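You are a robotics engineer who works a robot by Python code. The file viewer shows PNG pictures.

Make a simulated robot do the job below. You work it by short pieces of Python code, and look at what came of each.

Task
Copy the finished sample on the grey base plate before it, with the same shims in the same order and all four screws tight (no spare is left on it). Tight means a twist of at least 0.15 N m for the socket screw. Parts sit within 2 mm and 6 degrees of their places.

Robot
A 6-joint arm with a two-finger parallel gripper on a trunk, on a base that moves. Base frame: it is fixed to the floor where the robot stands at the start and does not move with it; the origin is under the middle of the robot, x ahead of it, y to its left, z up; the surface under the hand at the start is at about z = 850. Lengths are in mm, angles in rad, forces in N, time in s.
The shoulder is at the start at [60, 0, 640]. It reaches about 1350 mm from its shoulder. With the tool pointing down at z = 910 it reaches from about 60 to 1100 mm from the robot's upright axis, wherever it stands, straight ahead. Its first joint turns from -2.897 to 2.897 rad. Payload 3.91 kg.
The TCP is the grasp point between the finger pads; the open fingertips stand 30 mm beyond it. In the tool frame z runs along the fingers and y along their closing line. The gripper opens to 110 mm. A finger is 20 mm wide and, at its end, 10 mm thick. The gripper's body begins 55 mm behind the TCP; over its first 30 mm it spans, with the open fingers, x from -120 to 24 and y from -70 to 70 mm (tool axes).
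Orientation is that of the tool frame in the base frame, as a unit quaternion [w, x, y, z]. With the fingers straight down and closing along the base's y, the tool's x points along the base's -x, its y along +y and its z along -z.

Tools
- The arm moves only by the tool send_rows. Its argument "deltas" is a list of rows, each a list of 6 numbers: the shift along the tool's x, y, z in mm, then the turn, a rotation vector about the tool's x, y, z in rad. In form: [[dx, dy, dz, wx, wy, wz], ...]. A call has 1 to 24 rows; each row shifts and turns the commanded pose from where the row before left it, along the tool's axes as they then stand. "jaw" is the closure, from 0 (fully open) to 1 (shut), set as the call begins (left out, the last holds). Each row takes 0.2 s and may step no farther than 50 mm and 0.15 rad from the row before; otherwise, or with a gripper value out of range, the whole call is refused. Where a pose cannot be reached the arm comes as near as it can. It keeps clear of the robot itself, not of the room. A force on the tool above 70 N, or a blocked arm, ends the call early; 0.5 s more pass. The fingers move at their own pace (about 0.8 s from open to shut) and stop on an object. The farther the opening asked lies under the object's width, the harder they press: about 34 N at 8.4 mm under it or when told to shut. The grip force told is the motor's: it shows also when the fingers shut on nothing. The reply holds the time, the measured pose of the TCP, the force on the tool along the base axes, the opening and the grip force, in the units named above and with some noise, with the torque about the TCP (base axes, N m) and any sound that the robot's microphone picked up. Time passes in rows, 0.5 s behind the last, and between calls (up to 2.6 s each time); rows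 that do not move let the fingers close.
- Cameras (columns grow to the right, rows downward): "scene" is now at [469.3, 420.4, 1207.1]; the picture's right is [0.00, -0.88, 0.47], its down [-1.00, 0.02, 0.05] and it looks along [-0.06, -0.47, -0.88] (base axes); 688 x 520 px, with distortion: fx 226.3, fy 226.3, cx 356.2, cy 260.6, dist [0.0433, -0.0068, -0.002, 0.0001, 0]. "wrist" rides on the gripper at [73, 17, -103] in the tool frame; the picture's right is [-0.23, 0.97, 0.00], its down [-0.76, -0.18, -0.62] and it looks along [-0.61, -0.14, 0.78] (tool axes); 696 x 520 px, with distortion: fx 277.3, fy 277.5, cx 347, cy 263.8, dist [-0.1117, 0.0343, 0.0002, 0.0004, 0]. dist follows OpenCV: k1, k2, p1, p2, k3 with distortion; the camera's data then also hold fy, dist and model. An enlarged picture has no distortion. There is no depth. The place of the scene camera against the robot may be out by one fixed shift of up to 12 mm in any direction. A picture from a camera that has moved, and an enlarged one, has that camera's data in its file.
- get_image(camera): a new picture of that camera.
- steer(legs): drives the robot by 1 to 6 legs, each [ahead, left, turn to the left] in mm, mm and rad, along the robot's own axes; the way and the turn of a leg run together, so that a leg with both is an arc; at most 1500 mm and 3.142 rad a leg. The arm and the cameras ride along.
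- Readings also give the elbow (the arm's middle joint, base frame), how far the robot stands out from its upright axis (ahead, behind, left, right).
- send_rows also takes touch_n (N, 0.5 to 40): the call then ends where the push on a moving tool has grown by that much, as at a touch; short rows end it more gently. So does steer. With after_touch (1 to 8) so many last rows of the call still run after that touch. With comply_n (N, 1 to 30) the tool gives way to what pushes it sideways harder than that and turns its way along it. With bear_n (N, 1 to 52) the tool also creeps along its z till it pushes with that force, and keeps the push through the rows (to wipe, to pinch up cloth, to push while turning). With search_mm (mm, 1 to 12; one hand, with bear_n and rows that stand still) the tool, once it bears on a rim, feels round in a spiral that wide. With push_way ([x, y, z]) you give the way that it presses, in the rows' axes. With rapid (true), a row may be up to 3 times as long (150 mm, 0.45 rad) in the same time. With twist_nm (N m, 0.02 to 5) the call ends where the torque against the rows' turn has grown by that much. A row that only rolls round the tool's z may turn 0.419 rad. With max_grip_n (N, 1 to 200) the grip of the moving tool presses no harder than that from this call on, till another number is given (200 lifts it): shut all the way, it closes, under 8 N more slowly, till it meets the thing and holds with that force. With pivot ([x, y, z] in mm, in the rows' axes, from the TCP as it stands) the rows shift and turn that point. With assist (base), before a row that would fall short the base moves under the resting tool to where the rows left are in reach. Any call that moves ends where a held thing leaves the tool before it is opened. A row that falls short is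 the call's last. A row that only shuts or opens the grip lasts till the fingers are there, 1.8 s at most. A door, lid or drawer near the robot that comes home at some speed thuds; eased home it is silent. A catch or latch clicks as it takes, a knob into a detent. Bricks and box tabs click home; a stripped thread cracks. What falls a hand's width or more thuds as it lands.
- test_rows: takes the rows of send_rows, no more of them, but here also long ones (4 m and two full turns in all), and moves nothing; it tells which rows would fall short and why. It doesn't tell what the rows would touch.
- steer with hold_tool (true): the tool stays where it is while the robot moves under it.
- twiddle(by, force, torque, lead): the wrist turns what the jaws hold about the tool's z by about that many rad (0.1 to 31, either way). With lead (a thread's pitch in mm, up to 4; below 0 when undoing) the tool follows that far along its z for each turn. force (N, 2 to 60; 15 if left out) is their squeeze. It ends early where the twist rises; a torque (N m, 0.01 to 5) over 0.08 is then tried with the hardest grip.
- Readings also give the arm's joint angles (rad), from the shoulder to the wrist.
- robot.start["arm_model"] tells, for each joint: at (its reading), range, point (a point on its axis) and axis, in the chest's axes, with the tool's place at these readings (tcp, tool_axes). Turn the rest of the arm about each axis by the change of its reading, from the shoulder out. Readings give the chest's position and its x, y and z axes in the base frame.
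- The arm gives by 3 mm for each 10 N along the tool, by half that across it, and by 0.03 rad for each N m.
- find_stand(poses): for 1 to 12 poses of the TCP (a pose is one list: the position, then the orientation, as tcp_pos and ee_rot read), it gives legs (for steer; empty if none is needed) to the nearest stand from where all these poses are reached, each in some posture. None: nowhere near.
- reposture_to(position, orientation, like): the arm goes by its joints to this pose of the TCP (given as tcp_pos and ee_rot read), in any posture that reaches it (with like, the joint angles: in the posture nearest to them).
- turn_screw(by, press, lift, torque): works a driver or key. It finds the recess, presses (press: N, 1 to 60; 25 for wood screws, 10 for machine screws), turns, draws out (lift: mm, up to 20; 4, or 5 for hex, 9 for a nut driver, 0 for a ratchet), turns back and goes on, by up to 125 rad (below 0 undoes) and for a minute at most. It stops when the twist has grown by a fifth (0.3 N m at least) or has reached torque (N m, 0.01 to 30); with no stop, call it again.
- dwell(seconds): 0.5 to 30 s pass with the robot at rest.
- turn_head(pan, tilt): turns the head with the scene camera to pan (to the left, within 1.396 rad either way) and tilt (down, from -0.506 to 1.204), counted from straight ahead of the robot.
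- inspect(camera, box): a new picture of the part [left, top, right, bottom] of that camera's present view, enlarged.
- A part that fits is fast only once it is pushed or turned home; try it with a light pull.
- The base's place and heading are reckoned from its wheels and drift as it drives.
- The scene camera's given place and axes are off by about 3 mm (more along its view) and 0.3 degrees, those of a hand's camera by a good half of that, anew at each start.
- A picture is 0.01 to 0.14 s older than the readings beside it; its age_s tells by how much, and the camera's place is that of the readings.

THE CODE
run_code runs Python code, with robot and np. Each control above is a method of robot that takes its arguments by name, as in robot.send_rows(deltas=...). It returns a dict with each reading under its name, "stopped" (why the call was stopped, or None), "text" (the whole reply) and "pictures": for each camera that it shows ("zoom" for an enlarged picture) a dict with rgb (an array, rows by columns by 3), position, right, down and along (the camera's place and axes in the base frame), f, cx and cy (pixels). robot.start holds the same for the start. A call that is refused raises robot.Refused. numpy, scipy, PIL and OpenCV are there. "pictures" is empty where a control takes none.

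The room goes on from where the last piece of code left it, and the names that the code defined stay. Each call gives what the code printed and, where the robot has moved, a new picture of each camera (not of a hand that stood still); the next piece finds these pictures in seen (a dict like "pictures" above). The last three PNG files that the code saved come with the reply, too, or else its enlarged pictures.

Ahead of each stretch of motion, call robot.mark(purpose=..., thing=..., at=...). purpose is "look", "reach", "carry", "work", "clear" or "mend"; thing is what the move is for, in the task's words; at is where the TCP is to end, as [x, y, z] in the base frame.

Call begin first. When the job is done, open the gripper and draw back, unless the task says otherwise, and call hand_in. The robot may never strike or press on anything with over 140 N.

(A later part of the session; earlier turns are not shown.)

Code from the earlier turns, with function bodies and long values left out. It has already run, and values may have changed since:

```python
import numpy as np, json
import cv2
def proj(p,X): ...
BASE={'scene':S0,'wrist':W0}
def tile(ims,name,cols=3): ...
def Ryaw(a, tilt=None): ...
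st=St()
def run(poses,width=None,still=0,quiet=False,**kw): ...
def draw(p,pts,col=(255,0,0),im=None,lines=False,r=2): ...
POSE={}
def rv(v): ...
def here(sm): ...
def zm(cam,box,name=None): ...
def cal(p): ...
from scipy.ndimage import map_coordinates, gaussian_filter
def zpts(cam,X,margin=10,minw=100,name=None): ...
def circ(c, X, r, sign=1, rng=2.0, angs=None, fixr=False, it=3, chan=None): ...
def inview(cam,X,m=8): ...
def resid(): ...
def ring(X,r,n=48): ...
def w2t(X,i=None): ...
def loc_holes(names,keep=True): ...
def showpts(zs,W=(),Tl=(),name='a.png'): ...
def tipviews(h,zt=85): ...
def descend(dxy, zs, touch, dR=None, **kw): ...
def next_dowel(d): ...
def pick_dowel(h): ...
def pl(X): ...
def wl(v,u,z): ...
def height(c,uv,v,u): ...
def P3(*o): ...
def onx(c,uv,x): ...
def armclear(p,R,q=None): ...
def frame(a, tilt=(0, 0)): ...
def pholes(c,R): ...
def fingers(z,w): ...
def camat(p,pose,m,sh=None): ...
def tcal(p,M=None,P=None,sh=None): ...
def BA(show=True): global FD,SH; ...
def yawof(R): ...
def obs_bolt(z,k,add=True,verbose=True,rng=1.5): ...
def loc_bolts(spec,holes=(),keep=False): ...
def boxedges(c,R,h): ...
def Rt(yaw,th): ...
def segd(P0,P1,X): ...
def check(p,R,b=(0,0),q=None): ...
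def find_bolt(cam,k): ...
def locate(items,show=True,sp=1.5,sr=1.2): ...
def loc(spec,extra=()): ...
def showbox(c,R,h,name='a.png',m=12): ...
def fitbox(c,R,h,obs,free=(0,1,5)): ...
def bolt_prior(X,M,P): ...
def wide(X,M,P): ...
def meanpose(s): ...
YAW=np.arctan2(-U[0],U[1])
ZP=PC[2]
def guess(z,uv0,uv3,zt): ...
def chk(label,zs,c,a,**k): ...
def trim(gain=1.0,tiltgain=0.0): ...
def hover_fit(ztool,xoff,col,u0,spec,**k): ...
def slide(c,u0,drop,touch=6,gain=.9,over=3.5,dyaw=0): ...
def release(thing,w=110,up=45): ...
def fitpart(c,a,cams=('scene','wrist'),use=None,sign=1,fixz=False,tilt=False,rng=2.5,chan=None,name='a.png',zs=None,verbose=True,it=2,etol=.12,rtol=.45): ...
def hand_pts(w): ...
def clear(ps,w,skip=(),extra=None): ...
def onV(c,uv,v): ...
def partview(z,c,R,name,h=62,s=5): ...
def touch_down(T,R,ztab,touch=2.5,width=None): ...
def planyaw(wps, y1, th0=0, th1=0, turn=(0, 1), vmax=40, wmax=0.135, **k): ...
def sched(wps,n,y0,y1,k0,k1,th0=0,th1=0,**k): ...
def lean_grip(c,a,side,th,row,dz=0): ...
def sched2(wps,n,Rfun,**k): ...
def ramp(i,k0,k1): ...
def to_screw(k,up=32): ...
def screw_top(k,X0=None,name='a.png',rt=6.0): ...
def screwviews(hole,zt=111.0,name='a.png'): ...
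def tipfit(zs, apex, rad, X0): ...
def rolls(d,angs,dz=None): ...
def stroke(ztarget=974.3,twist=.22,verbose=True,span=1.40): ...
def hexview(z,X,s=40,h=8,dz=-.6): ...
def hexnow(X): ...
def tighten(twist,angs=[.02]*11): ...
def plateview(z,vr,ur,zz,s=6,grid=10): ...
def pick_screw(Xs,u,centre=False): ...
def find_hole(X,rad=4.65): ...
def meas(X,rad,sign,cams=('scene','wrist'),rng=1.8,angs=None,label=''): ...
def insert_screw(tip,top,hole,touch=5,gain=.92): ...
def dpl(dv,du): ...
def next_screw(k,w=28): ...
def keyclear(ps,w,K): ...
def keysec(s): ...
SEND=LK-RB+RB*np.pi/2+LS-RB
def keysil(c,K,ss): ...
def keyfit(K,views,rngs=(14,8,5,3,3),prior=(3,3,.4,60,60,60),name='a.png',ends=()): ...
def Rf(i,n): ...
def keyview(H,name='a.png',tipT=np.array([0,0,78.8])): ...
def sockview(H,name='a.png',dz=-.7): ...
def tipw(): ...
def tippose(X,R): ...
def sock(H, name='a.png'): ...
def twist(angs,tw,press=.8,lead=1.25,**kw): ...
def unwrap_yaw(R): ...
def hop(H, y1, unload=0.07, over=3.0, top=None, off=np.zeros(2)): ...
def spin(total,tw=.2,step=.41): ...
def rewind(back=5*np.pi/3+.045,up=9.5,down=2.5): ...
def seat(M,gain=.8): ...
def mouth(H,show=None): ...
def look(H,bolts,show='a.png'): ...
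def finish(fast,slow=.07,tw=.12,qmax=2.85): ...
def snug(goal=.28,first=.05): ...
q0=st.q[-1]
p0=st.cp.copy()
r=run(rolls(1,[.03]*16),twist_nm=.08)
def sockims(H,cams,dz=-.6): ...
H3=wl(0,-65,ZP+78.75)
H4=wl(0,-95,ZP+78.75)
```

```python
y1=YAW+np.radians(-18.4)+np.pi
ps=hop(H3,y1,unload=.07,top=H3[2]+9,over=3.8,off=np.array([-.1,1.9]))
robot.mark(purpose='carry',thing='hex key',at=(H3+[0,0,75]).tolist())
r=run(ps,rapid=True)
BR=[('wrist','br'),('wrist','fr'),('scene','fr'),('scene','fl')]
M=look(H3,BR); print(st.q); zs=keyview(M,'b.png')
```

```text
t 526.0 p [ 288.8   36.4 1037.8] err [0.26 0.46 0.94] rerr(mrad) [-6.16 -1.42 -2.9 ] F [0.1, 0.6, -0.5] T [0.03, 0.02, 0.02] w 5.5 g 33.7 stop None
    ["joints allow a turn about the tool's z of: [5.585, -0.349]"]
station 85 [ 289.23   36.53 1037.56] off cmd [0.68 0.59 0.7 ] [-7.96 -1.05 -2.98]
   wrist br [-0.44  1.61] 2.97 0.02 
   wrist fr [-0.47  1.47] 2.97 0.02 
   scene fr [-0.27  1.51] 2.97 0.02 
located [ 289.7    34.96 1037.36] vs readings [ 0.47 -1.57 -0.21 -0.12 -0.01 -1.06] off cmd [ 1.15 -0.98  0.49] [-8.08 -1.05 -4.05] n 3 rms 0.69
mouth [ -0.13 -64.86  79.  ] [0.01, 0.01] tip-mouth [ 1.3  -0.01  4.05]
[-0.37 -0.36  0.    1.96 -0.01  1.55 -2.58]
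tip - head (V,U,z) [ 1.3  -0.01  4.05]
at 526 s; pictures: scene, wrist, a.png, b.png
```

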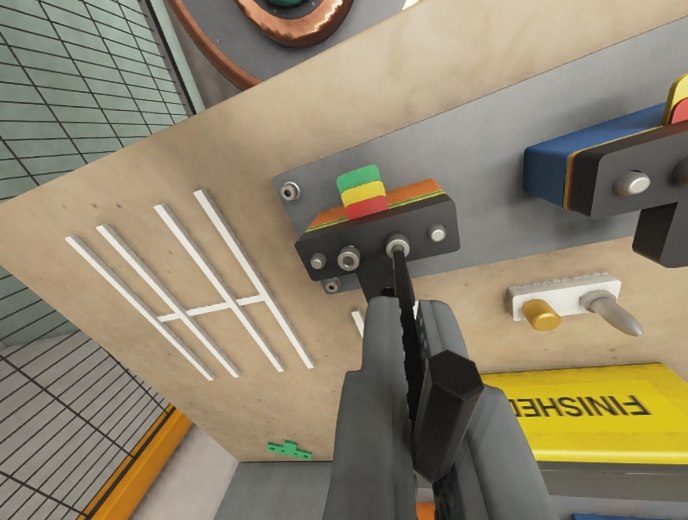

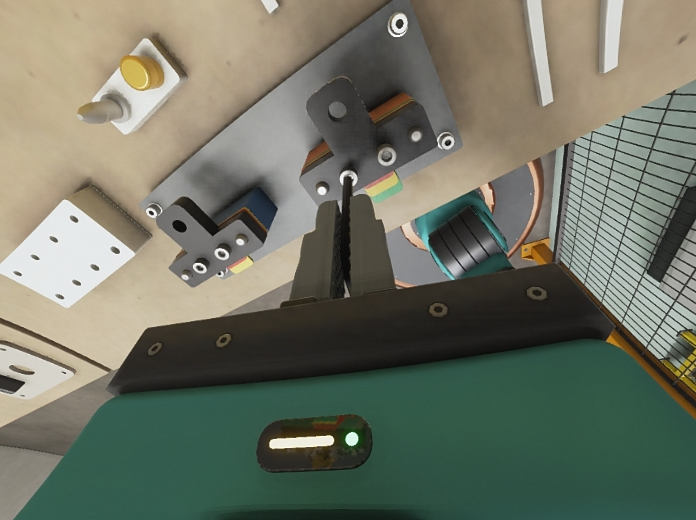

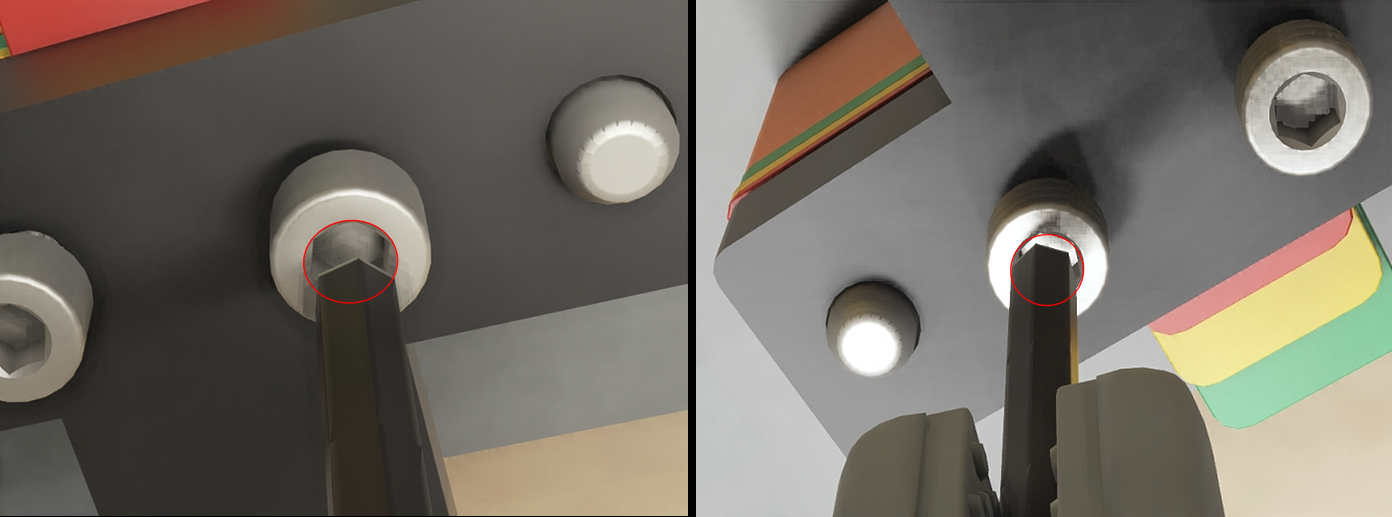

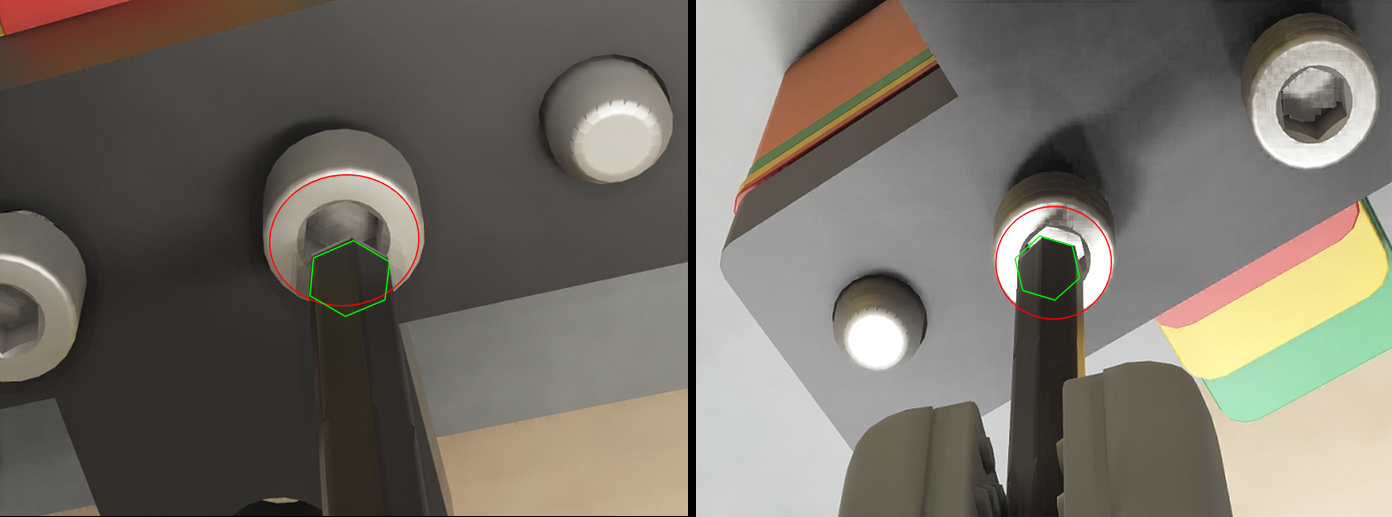

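```python
robot.mark(purpose='work',thing='socket screw',at=(H3+[0,0,70]).tolist())
BR=[('wrist','br'),('wrist','fr'),('scene','fr')]
for k in range(4):
    dep=seat(M); assert dep>3
    r=spin(5*np.pi/3+.045); assert not r['stopped']
    r=rewind(up=9,down=2)
    M=look(np.r_[H3[:2],M[2]-1.04],BR)
print(pl(mouth(H4)[0]))
```

```text
t 528.5 p [ 288.2   35.9 1028.5] err [0.69 0.09 4.69] rerr(mrad) [-1.8   2.18  5.26] F [0.9, -0.1, -0.3] T [-0.05, -0.09, 0.01] w 5.4 g 33.3 stop stopped in row 9: the force on the tool changed by as much as was asked; the commanded pose now lies on the row's line, as far along as the tool got
    ["joints allow a turn about the tool's z of: [5.585, -0.349]", "stopped in row 9: the force on the tool changed by as much as was asked; the commanded pose now lies on the row's line, as far along as the tool got"]
shift [-1.03 -0.13] gap 4.0 depth 5.3
t 531.9 p [ 287.5   36.1 1026.9] err [-0.01  0.29 -0.9 ] rerr(mrad) [-7.35 -3.16 -0.84] F [0.7, -0.3, 0.3] T [-0.03, -0.06, 0.01] w 5.4 g 34.0 stop None
    ["joints allow a turn about the tool's z of: [0.175, -5.585]"]
t 536.1 p [ 287.8   35.2 1036.3] err [ 0.29 -0.61  1.5 ] rerr(mrad) [-5.59  4.55  3.26] F [-0.2, -1.7, 3.2] T [-0.15, 0.01, -0.01] w 5.4 g 33.7 stop None
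    ["joints allow a turn about the tool's z of: [5.585, -0.349]"]
station 86 [ 288.31   36.01 1036.08] off cmd [0.79 0.2  1.28] [-5.72  4.84  2.37]
   wrist br [0.04 0.76] 2.97 0.02 
   wrist fr [0.09 0.54] 2.97 0.02 
   scene fr [0.25 0.61] 2.97 0.02 
located [ 288.35   35.35 1035.96] vs readings [ 0.04 -0.65 -0.11 -0.07  0.04 -1.88] off cmd [ 0.83 -0.46  1.16] [-5.79  4.89  0.5 ] n 3 rms 0.87
mouth [ -0.19 -64.7   77.33] [0.09, 0.09] tip-mouth [-0.37  0.64  4.32]
t 537.6 p [ 288.1   35.  1030.7] err [ 0.23 -0.34  9.22] rerr(mrad) [-5.79  2.56 -0.91] F [-0.3, -1.5, 1.0] T [-0.06, 0.07, -0.01] w 5.4 g 34.1 stop stopped in row 5: the force on the tool changed by as much as was asked; the commanded pose now lies on the row's line, as far along as the tool got
    ["joints allow a turn about the tool's z of: [5.585, -0.349]", "stopped in row 5: the force on the tool changed by as much as was asked; the commanded pose now lies on the row's line, as far along as the tool got"]
shift [ 0.36 -0.47] gap 4.3 depth 1.3
Traceback (most recent call last):
  File "code164", line 4, in <module>
    dep=seat(M); assert dep>3
                        ^^^^^
AssertionError
at 538 s; pictures: scene, wrist, a.png
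```

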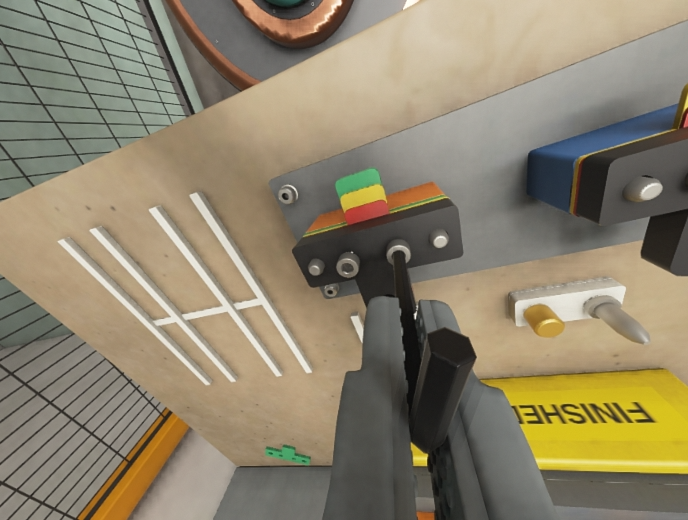

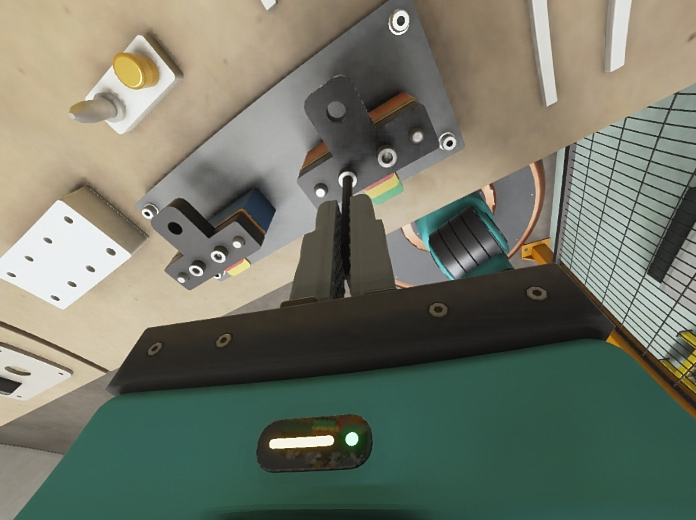

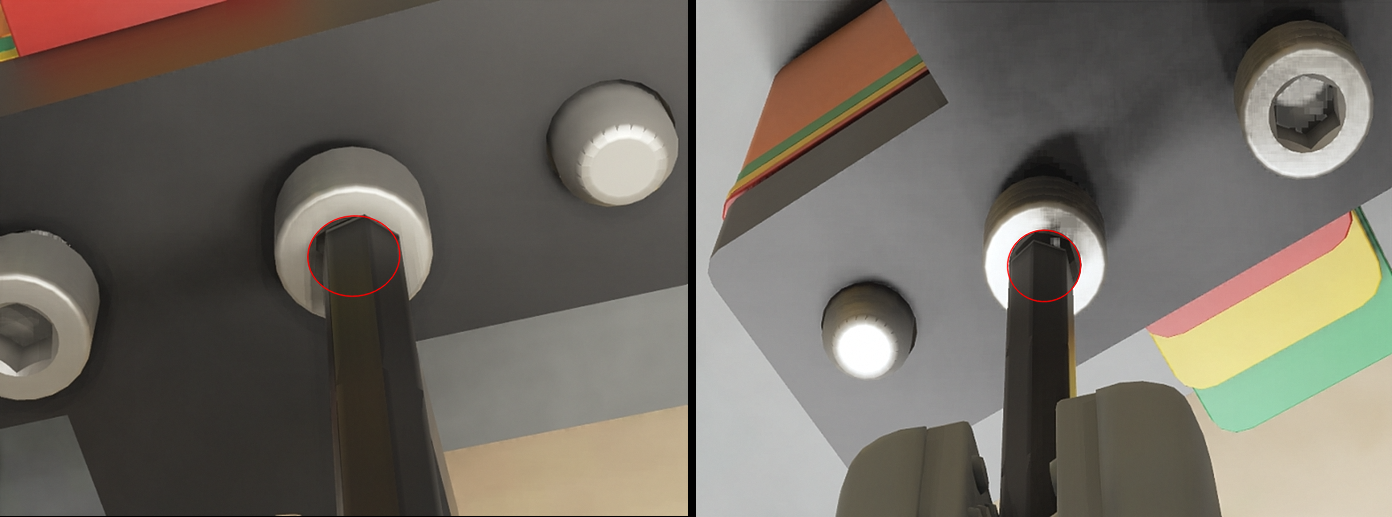

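```python
here('s1'); loc(BR)
P=POSE[st.i]; M,e=mouth(np.r_[H3[:2],ZP+77.7]); print('mouth',pl(M),'in tool',w2t(M))
za=zm('scene',[370,235,500,333+130]); zb=zm('scene',[400,315,500,390]); zc=zpts('wrist',[M,P[0]],12); zd=zpts('scene',[M,P[0]+P[1]@[0,0,45]],12)
Kn=(P[0]+P[1]@np.array([0,0,83]),P[1]@np.diag([-1,1,-1.]))
def keydraw(z,K):
    c=cal(z); im=z['rgb'].copy()
    for s in(0,SEND): V=keysec(s)[2]; im=draw(c,K[0]+np.r_[V,V[:1]]@K[1].T,im=im,lines=True,col=(0,255,0))
    for j in range(6): im=draw(c,np.array([K[0]+K[1]@keysec(s)[2][j] for s in np.linspace(0,SEND,60)]),im=im,lines=True)
    return im
tile([keydraw(z,Kn) for z in (zb,zc,zd)]+[zb['rgb']],'a.png',2)
```

```text
station 87 [ 288.19   35.87 1031.1 ] off cmd [0.32 0.53 0.4 ] [-6.08  2.24 -0.99]
   wrist br [-0.67  1.32] 2.96 0.02 
   wrist fr [-0.49  1.21] 2.97 0.02 
   scene fr [-0.58  1.39] 2.96 0.02 
located [ 288.87   34.69 1031.37] vs readings [ 0.68 -1.19  0.27 -0.22  0.02 -0.95] off cmd [ 1.   -0.65  0.67] [-6.3   2.26 -1.95] n 3 rms 0.73
mouth [  0.07 -64.93  77.55] in tool [ 0.02  0.07 78.31]
at 538 s; pictures: a.png
```

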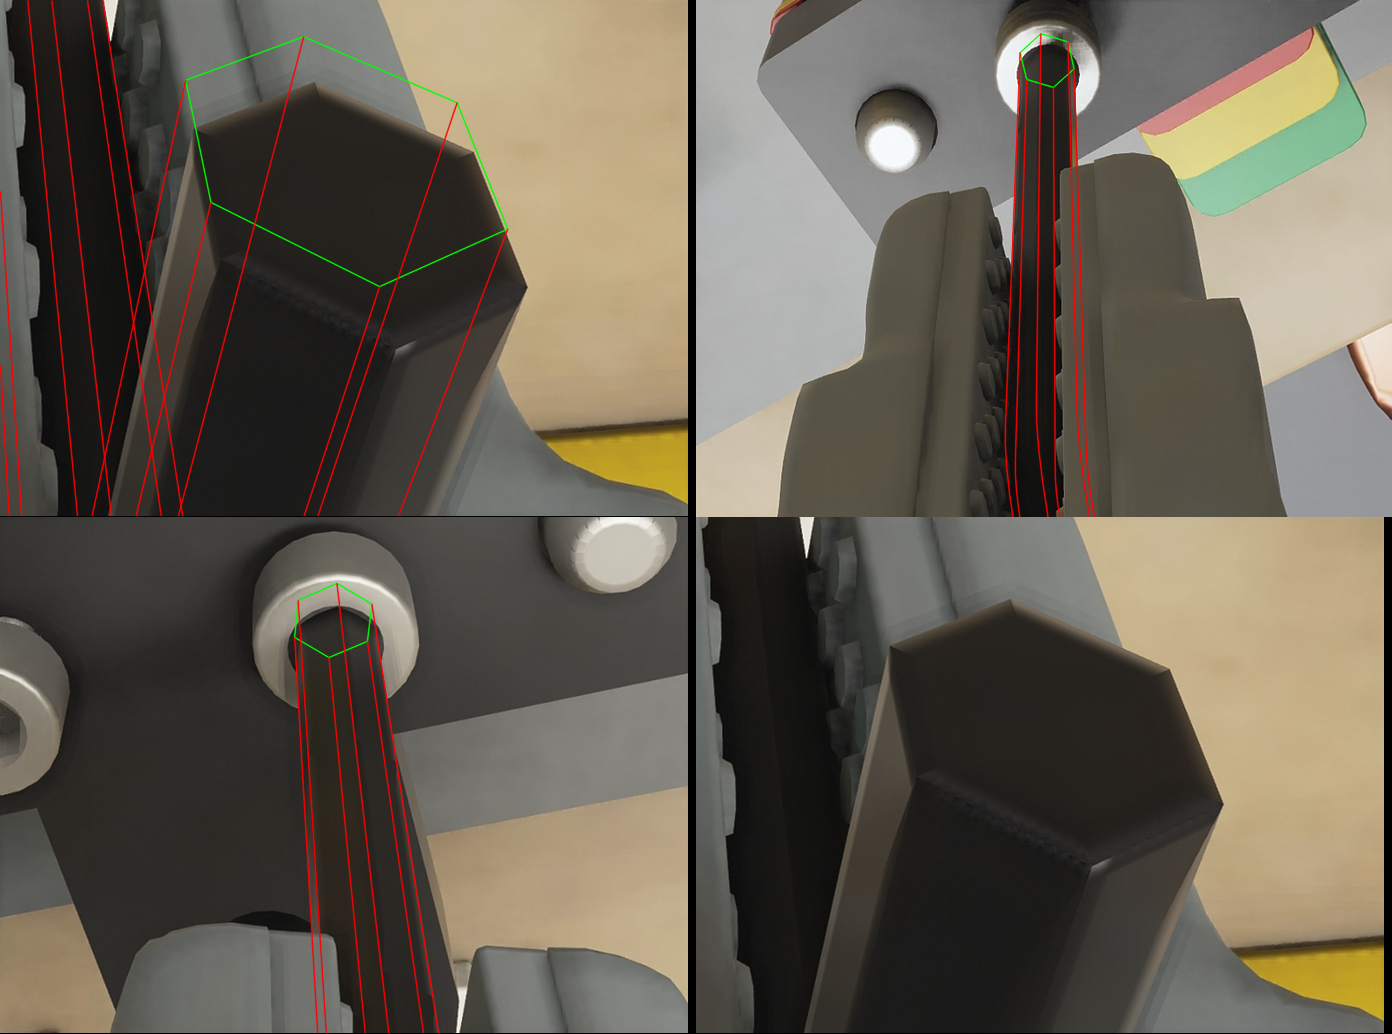

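```python
print('screw 4',pl(mouth(H4)[0]))
TIP=np.array([0,0,82.7])
def endface():
    g=gaussian_filter(BASE['scene']['rgb'].astype(np.float32).mean(2),.7); return g
REF=endface()[318:380,415:490].copy()
def slip():
    g=endface()[270:430,385:520]; m=cv2.matchTemplate(g,REF,cv2.TM_CCOEFF_NORMED); _,v,_,l=cv2.minMaxLoc(m); return (l[0]-30,l[1]-48,round(v,2))
def rewind(back=5*np.pi/3+.045,up=9.5,down=2):
    p=st.cp.copy(); R=st.cR@rv([0,0,-.045]); ps=[(p+[0,0,.8],R),(p+[0,0,3],R),(p+[0,0,6.5],R),(p+[0,0,up],R),(p+[0,0,up],R)]; total=back-.045
    n=int(np.ceil(total/.415+.6)); v=np.ones(n); v[0]=v[-1]=.7
    for a in v/v.sum()*total: R=R@rv([0,0,-a]); ps.append((p+[0,0,up],R))
    ps.append((p+[0,0,up-down],R)); return run(ps)
r=spin(5*np.pi/3+.045); assert not r['stopped']
r=rewind(); M=look(np.r_[H3[:2],M[2]-1.04],BR); print('slip px',slip()); zs=keyview(M,'b.png',TIP)
```

```text
screw 4 [  0.1  -94.88  78.73]
t 541.1 p [ 288.    35.3 1031.2] err [ 0.13 -0.04  1.2 ] rerr(mrad) [-9.98 -2.12  1.79] F [1.4, 0.6, -3.1] T [0.03, -0.1, 0.0] w 5.4 g 34.0 stop None
    ["joints allow a turn about the tool's z of: [0.175, -5.585]"]
t 545.5 p [ 286.9   34.  1037.5] err [-0.97 -1.34  0.  ] rerr(mrad) [-6.35 -3.42 -2.9 ] F [0.5, -0.2, -0.2] T [-0.02, 0.01, 0.02] w 5.4 g 33.8 stop None
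    ["joints allow a turn about the tool's z of: [5.585, -0.349]"]
station 88 [ 287.02   35.44 1038.18] off cmd [-0.85  0.1   0.68] [-8.61 -3.08 -3.4 ]
   wrist br [-0.68  1.07] 2.97 0.02 
   wrist fr [-0.68  0.89] 2.97 0.02 
   scene fr [-0.52  0.99] 2.97 0.02 
located [ 287.73   34.44 1038.06] vs readings [ 0.71 -1.   -0.12 -0.11 -0.04 -1.2 ] off cmd [-0.14 -0.9   0.56] [-8.73 -3.12 -4.6 ] n 3 rms 0.78
mouth [ -0.04 -64.94  76.59] [0.06, 0.06] tip-mouth [-0.65 -0.3   3.26]
slip px (0, 0, 0.99)
tip - head (V,U,z) [-0.65 -0.3   3.26]
at 546 s; pictures: scene, wrist, a.png, b.png
```

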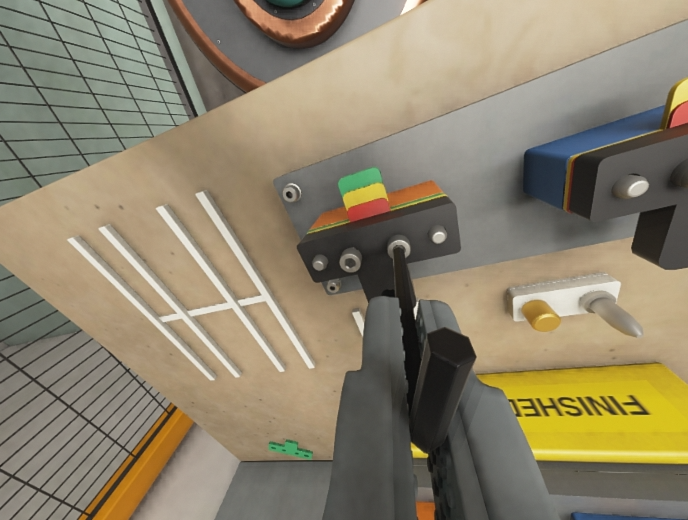

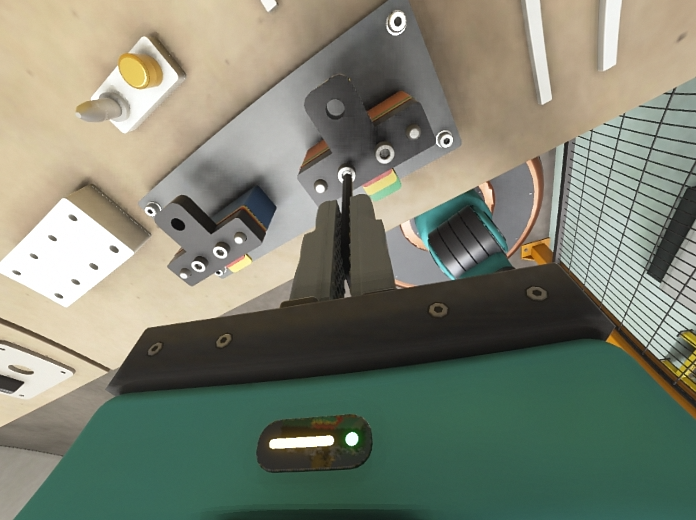

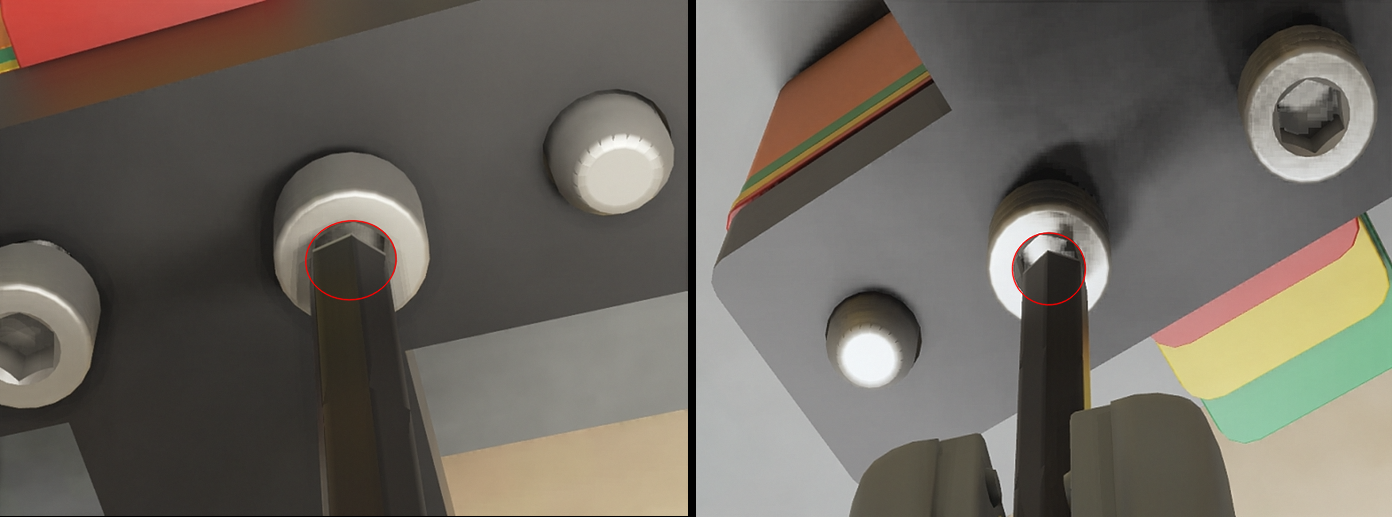

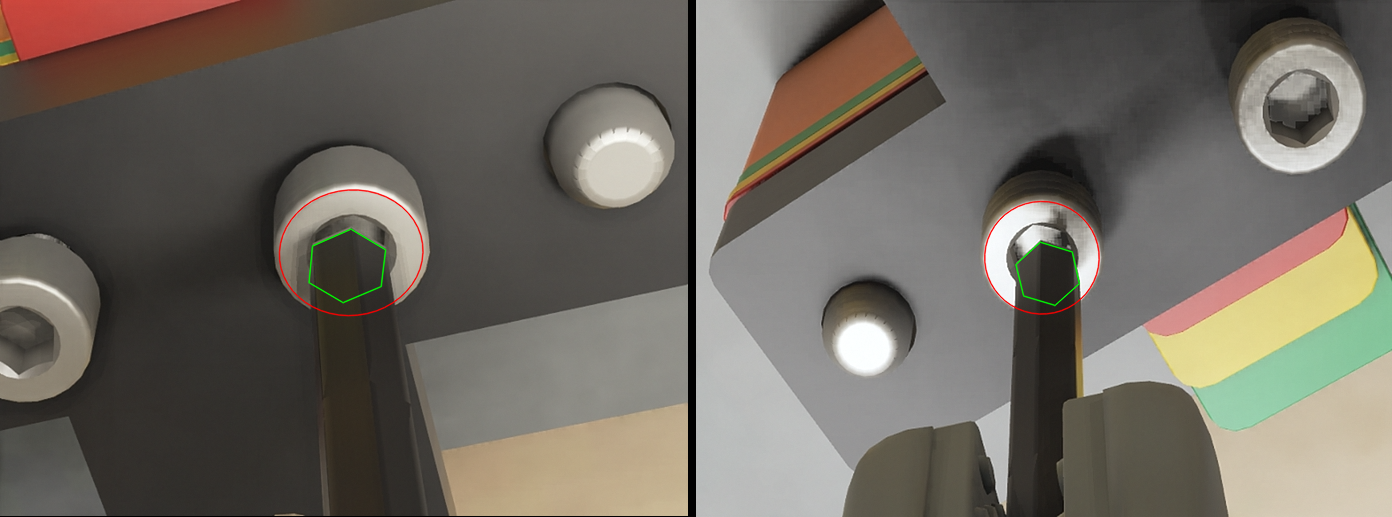

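```python
for k in range(2):
    dep=seat(M); assert dep>3
    r=spin(5*np.pi/3+.045); assert not r['stopped']
    r=rewind(); M=look(np.r_[H3[:2],M[2]-1.04],BR); s=slip(); print('slip px',s); assert abs(s[1])<4
print(pl(mouth(H4)[0])); hp=meas(wl(39,-80,ZP+66),6.25,1,cams=('wrist',),label='pad hole')
```

```text
t 547.1 p [ 289.3   35.1 1033.2] err [ 0.94 -0.54  7.96] rerr(mrad) [-0.19 -1.99  5.26] F [0.0, 0.3, -0.3] T [0.04, -0.03, 0.02] w 5.4 g 33.9 stop stopped in row 6: the force on the tool changed by as much as was asked; the commanded pose now lies on the row's line, as far along as the tool got
    ["joints allow a turn about the tool's z of: [5.585, -0.349]", "stopped in row 6: the force on the tool changed by as much as was asked; the commanded pose now lies on the row's line, as far along as the tool got"]
shift [0.48 0.31] gap 3.3 depth 1.0
Traceback (most recent call last):
  File "code167", line 2, in <module>
    dep=seat(M); assert dep>3
                        ^^^^^
AssertionError
at 547 s; pictures: scene, wrist
```

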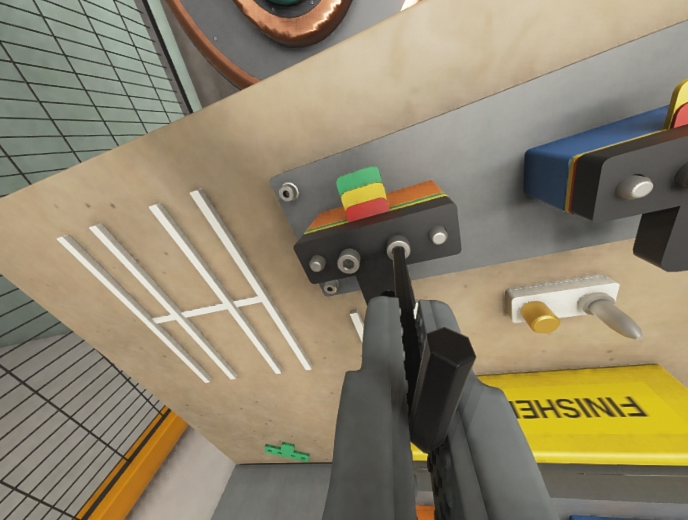

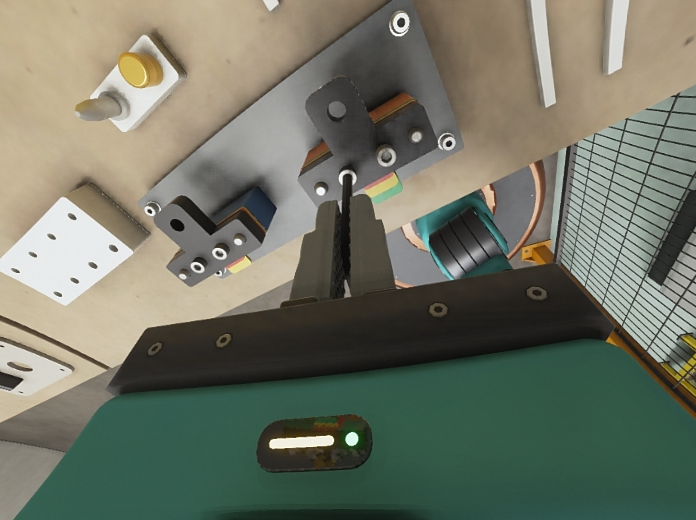

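```python
M=look(M,BR); zs=keyview(M,'b.png',TIP); print(slip()); sockview(M,'c.png')
```

```text
station 89 [ 288.54   35.27 1034.21] off cmd [ 0.18 -0.38  1.01] [-0.47 -1.8   4.71]
   wrist br [-0.36  1.47] 2.96 0.02 
   wrist fr [0.   1.32] 2.95 0.02 
   scene fr [-0.3   1.52] 2.95 0.02 
located [ 288.96   34.05 1034.81] vs readings [ 0.42 -1.21  0.6  -0.27  0.03 -1.79] off cmd [ 0.6  -1.59  1.61] [-0.74 -1.76  2.91] n 3 rms 0.66
mouth [  0.07 -64.92  76.43] [0.06, 0.06] tip-mouth [ 0.38 -0.19  0.17]
tip - head (V,U,z) [ 0.38 -0.19  0.17]
(0, 0, 0.99)
at 547 s; pictures: a.png, b.png, c.png
```

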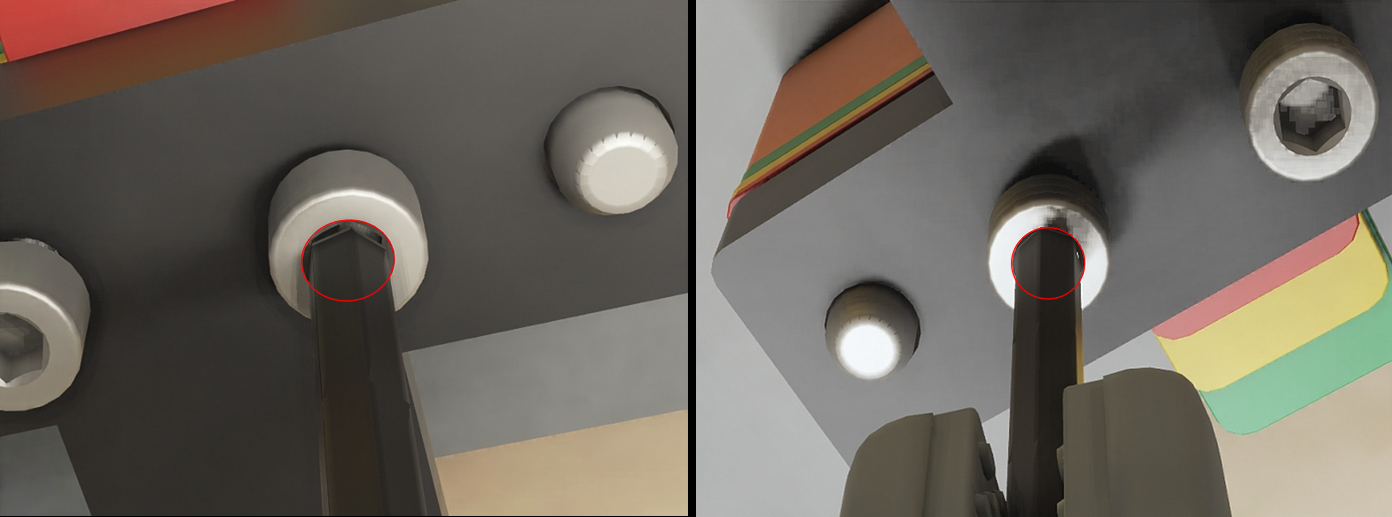

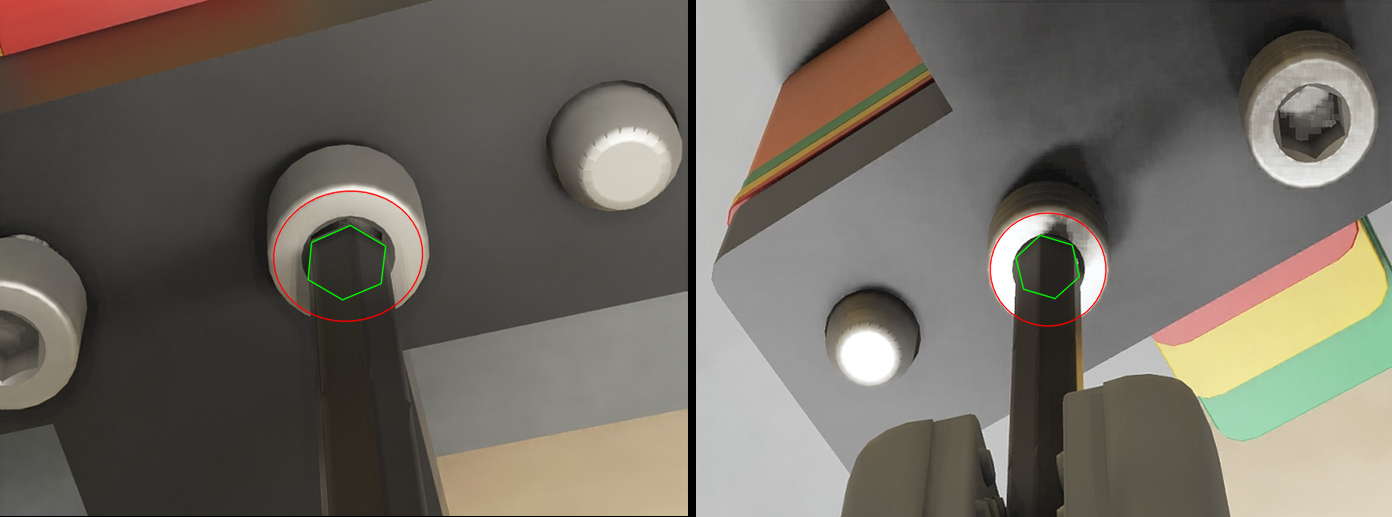

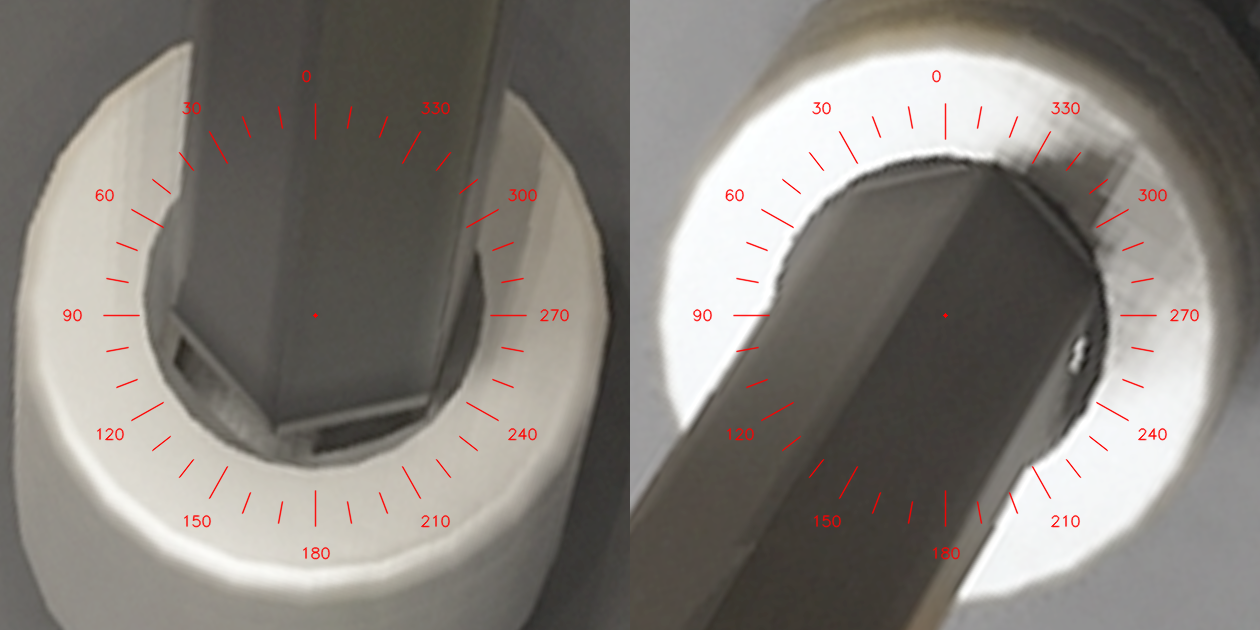

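```python
def reseat(M,bolts,tries=3):
    for k in range(tries):
        t=tipw(); d=(M-t)[:2]*.9; z0=st.p[2]; gap=t[2]-M[2]
        r=descend(d,[0,.8,2,3.5,5,6.5,8,9.5],7); depth=z0-st.p[2]-gap; print('  nudge',d,'depth %.1f'%depth)
        if depth>3: return depth
        M=look(M,bolts)
    return depth
def setin(M,bolts):
    dep=seat(M,.7)
    if dep<3: M=look(M,bolts); dep=M[2]-tipw()[2]; dep=dep if dep>3 else reseat(M,bolts)
    assert dep>3; return dep
dep=reseat(M,BR,2); assert dep>3
for k in range(2):
    if k: setin(M,BR)
    r=spin(5*np.pi/3+.045); assert not r['stopped']
    r=rewind(); M=look(np.r_[H3[:2],M[2]-1.04],BR); s=slip(); print('slip px',s); assert abs(s[1])<4
print(pl(mouth(H4)[0])); hp=meas(wl(39,-80,ZP+66),6.25,1,cams=('wrist',),label='pad hole')
```

```text
t 549.2 p [ 287.2   33.8 1030.3] err [-0.8  -1.97  6.6 ] rerr(mrad) [-0.38 -3.98  5.26] F [0.3, 0.0, 0.3] T [-0.02, -0.07, 0.01] w 5.4 g 33.9 stop stopped in row 8: the force on the tool changed by as much as was asked; the commanded pose now lies on the row's line, as far along as the tool got
    ["joints allow a turn about the tool's z of: [5.585, -0.349]", "stopped in row 8: the force on the tool changed by as much as was asked; the commanded pose now lies on the row's line, as far along as the tool got"]
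  nudge [-0.36  0.12] depth 2.7
station 90 [ 287.86   35.41 1030.59] off cmd [-0.13 -0.36  0.29] [-1.76 -3.92  4.97]
   wrist br [-0.38  1.19] 2.97 0.02 
   wrist fr [-0.38  0.99] 2.96 0.02 
   scene fr [-0.19  1.06] 2.96 0.02 
located [ 288.3    34.29 1030.42] vs readings [ 0.44 -1.11 -0.16 -0.1  -0.01 -1.54] off cmd [ 0.3  -1.48  0.12] [-1.87 -3.92  3.43] n 3 rms 0.79
mouth [ -0.01 -64.94  76.63] [0.07, 0.07] tip-mouth [ 0.    0.05 -4.42]
t 550.8 p [ 287.4   33.8 1030.3] err [-0.6  -1.93  9.5 ] rerr(mrad) [-2.18 -1.8   5.26] F [0.9, -0.3, 0.7] T [-0.07, 0.01, 0.03] w 5.4 g 34.2 stop stopped in row 5: the force on the tool changed by as much as was asked; the commanded pose now lies on the row's line, as far along as the tool got
    ["joints allow a turn about the tool's z of: [5.585, -0.349]", "stopped in row 5: the force on the tool changed by as much as was asked; the commanded pose now lies on the row's line, as far along as the tool got"]
  nudge [ 0.   -0.04] depth 4.4
t 554.5 p [ 287.6   35.  1029.4] err [-0.4  -0.73 -0.2 ] rerr(mrad) [-5.26  2.09  6.25] F [1.0, -0.7, -1.7] T [-0.05, -0.09, 0.01] w 5.4 g 33.7 stop None
    ["joints allow a turn about the tool's z of: [0.175, -5.585]"]
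t 558.8 p [ 288.1   35.2 1037.3] err [ 0.1  -0.53  0.2 ] rerr(mrad) [-7.59  4.74 -2.9 ] F [-0.4, 0.9, 0.3] T [-0.01, 0.0, -0.01] w 5.4 g 33.8 stop None
    ["joints allow a turn about the tool's z of: [5.585, -0.349]"]
station 91 [ 288.91   35.91 1037.59] off cmd [0.91 0.18 0.49] [-7.71  4.58 -2.56]
   wrist br [-0.63  1.01] 2.96 0.02 
   wrist fr [-0.6  0.9] 2.97 0.02 
   scene fr [-0.5   0.96] 2.96 0.02 
located [ 289.55   34.95 1037.52] vs readings [ 0.65 -0.96 -0.07 -0.11 -0.01 -0.89] off cmd [ 1.55 -0.78  0.42] [-7.81  4.57 -3.45] n 3 rms 0.59
mouth [ -0.09 -64.82  75.75] [0.01, 0.01] tip-mouth [0.65 0.01 3.56]
slip px (0, 0, 1.0)
t 560.5 p [ 289.1   35.5 1034.3] err [ 1.55 -0.16  9.76] rerr(mrad) [-3.6   4.36  3.26] F [-0.6, -0.4, -0.4] T [0.01, -0.01, 0.0] w 5.4 g 34.0 stop stopped in row 6: the force on the tool changed by as much as was asked; the commanded pose now lies on the row's line, as far along as the tool got
    ["joints allow a turn about the tool's z of: [5.585, -0.349]", "stopped in row 6: the force on the tool changed by as much as was asked; the commanded pose now lies on the row's line, as far along as the tool got"]
shift [-0.45 -0.07] gap 3.6 depth -0.6
station 92 [ 288.95   35.66 1033.39] off cmd [ 1.4  -0.01 -0.91] [-3.85  3.79  2.94]
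   wrist br [-0.09  1.39] 2.97 0.02 
   wrist fr [0.11 1.26] 2.96 0.02 
   scene fr [-0.02  1.45] 2.95 0.02 
located [ 289.08   34.43 1033.73] vs readings [ 0.13 -1.23  0.33 -0.24  0.07 -1.18] off cmd [ 1.53 -1.23 -0.57] [-4.08  3.86  1.76] n 3 rms 0.68
mouth [  0.   -64.91  75.48] [0.03, 0.03] tip-mouth [ 0.12 -0.05  0.04]
t 562.7 p [ 287.5   36.1 1029.4] err [0.06 0.41 4.6 ] rerr(mrad) [-5.59  4.55  3.26] F [-0.9, -1.0, 0.4] T [-0.06, 0.01, -0.01] w 5.4 g 34.1 stop stopped in row 8: the force on the tool changed by as much as was asked; the commanded pose now lies on the row's line, as far along as the tool got
    ["joints allow a turn about the tool's z of: [5.585, -0.349]", "stopped in row 8: the force on the tool changed by as much as was asked; the commanded pose now lies on the row's line, as far along as the tool got"]
  nudge [-0.11  0.03] depth 4.9
t 566.2 p [ 288.6   35.5 1027.6] err [ 1.16 -0.19 -1.1 ] rerr(mrad) [-3.68 -1.58  1.79] F [0.3, -2.6, -0.4] T [-0.2, -0.01, 0.01] w 5.4 g 34.0 stop None
    ["joints allow a turn about the tool's z of: [0.175, -5.585]"]
t 570.6 p [ 289.2   36.  1036.9] err [1.76 0.31 0.7 ] rerr(mrad) [-1.42  6.16  1.27] F [1.0, -0.1, -0.8] T [-0.02, 0.01, 0.01] w 5.4 g 34.1 stop None
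    ["joints allow a turn about the tool's z of: [5.585, -0.349]"]
station 93 [ 288.85   35.9  1036.46] off cmd [1.41 0.21 0.26] [-1.46  5.95  0.54]
   wrist br [-0.08  1.29] 2.98 0.02 
   wrist fr [-0.24  1.05] 2.97 0.02 
   scene fr [0.18 1.  ] 2.97 0.02 
located [ 289.01   34.63 1035.89] vs readings [ 0.17 -1.28 -0.57 -0.02 -0.01 -1.82] off cmd [ 1.57 -1.07 -0.31] [-1.47  5.94 -1.28] n 3 rms 0.76
mouth [  0.06 -64.89  74.5 ] [0.05, 0.05] tip-mouth [-0.12  0.37  3.18]
slip px (0, 0, 1.0)
[  0.16 -94.82  78.81]
  pad hole wrist [ 39.15 -80.13] r 6.16 e 0.05
at 571 s; pictures: scene, wrist, a.png
```

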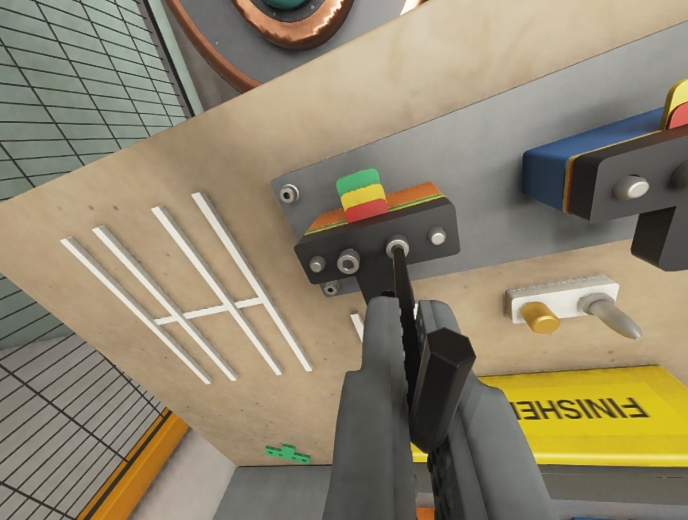

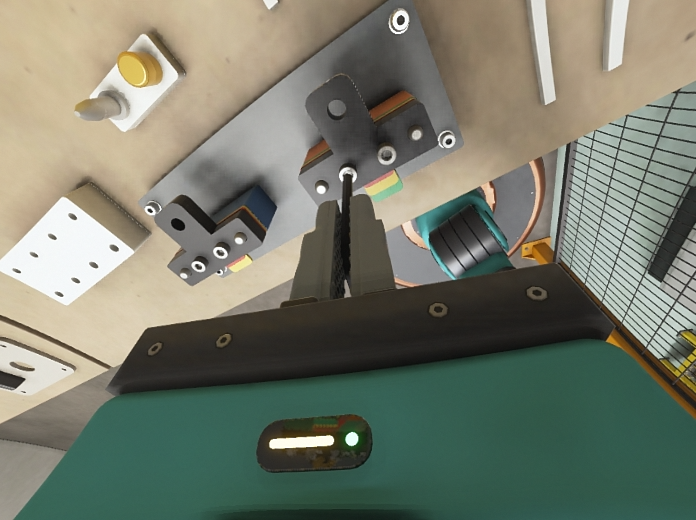

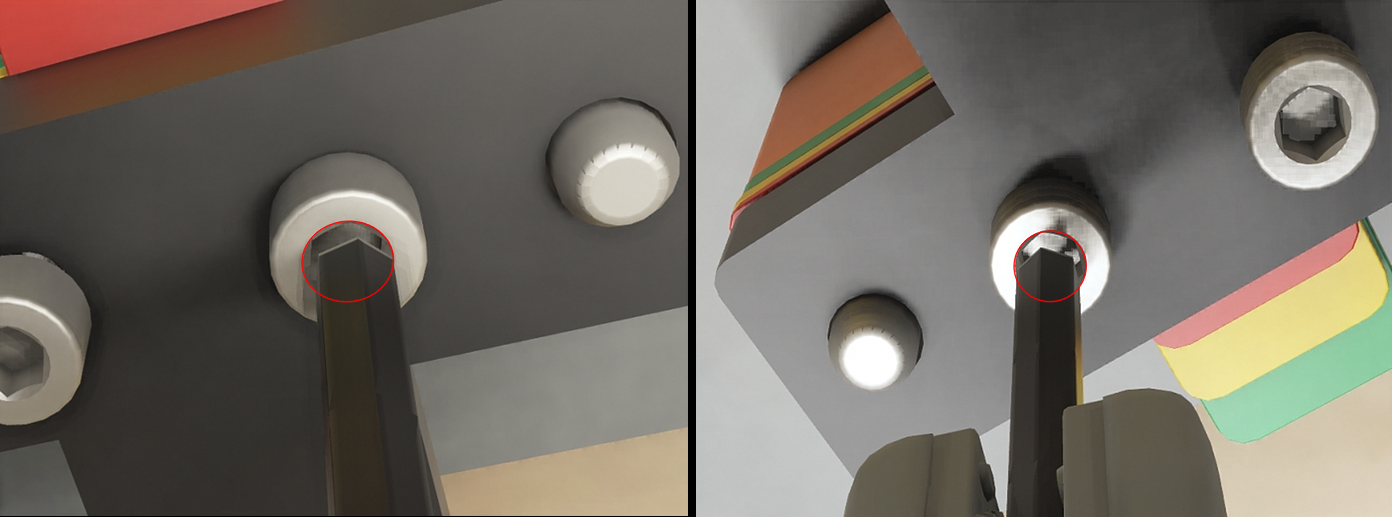

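```python
def seat(M,gain=.8,touch=10):
    t=tipw(); d=(M-t)[:2]*gain; gap=t[2]-M[2]; z0=st.p[2]
    zs=[.3*gap,.7*gap,gap+.3,gap+1.5,gap+3,gap+4.5,gap+5.5,gap+6.2]
    r=descend(d,zs,touch); depth=z0-st.p[2]-gap; print('shift',d,'gap %.1f depth %.1f'%(gap,depth))
    if not r['stopped']: st.cp[2]=min(st.cp[2]+1.2,st.p[2]+.3)
    return depth
setin(M,BR)
r=finish(2.0,slow=.08)
```

```text
t 572.3 p [ 288.    34.4 1027.8] err [ 0.45 -1.05  0.98] rerr(mrad) [-4.17 -1.61  1.27] F [-0.5, -0.6, 2.3] T [-0.09, 0.02, 0.01] w 5.4 g 33.7 stop None
    ["joints allow a turn about the tool's z of: [5.585, -0.349]"]
shift [ 0.11 -0.25] gap 3.2 depth 5.9
t 576.6 p [ 287.5   34.5 1027.9] err [-0.05 -0.95  0.68] rerr(mrad) [ -6.4   -0.76 656.59] F [1.1, -0.8, 0.6] T [-0.03, -0.01, 0.01] w 5.4 g 33.5 stop stopped in row 17: the torque grew by the amount asked; the commanded pose is now the measured one
    ["joints allow a turn about the tool's z of: [2.793, -2.967]", 'stopped in row 17: the torque grew by the amount asked; the commanded pose is now the measured one']
rolled 2.7
at 577 s; pictures: scene, wrist
```

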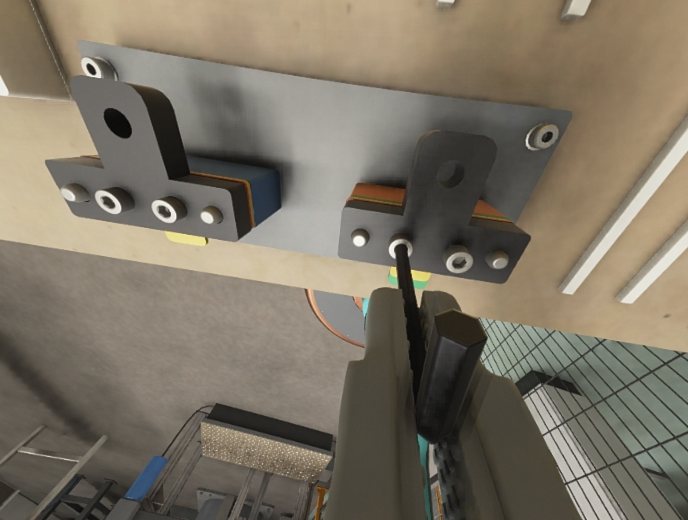

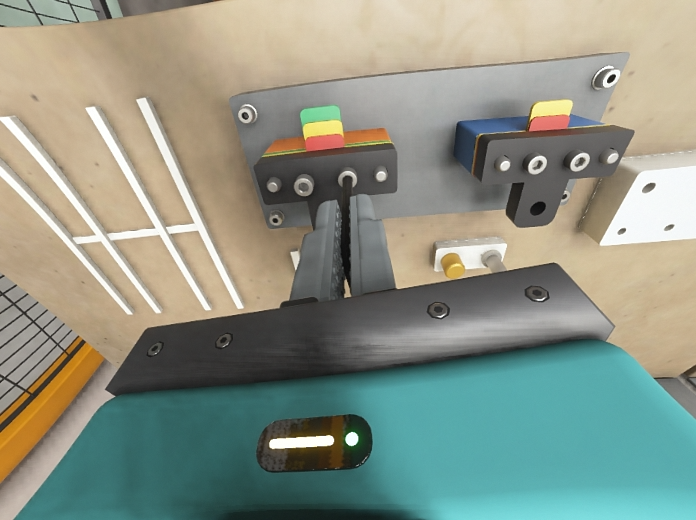

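```python
def tight(tw=.3):
    q0=st.q[-1]; p0=st.cp.copy()
    r=run(rolls(1,[.035]*22),twist_nm=tw); print('rolled',st.q[-1]-q0)
    if r['stopped']: st.cR=Ryaw(yawof(st.R)); st.cp=p0
    return r
r=tight(.3)
r=run(rolls(1,[.02,.02]),still=1)
```

```text
t 582.6 p [ 287.4   34.1 1028. ] err [-0.15 -1.35  0.1 ] rerr(mrad) [ -7.39  -4.28 395.21] F [0.0, -1.2, 0.0] T [-0.15, 0.03, 0.17] w 5.7 g 33.7 stop stopped in row 12: the torque grew by the amount asked; the commanded pose is now the measured one
    ["joints allow a turn about the tool's z of: [2.443, -3.491]", 'stopped in row 12: the torque grew by the amount asked; the commanded pose is now the measured one']
rolled 0.38
t 583.4 p [ 287.4   34.1 1028. ] err [-0.15 -1.35  0.1 ] rerr(mrad) [-4.48 -5.65  5.96] F [0.9, -0.1, 0.0] T [-0.19, 0.04, 0.37] w 5.7 g 34.1 stop None
    ["joints allow a turn about the tool's z of: [2.443, -3.491]"]
at 583 s; pictures: scene, wrist
```

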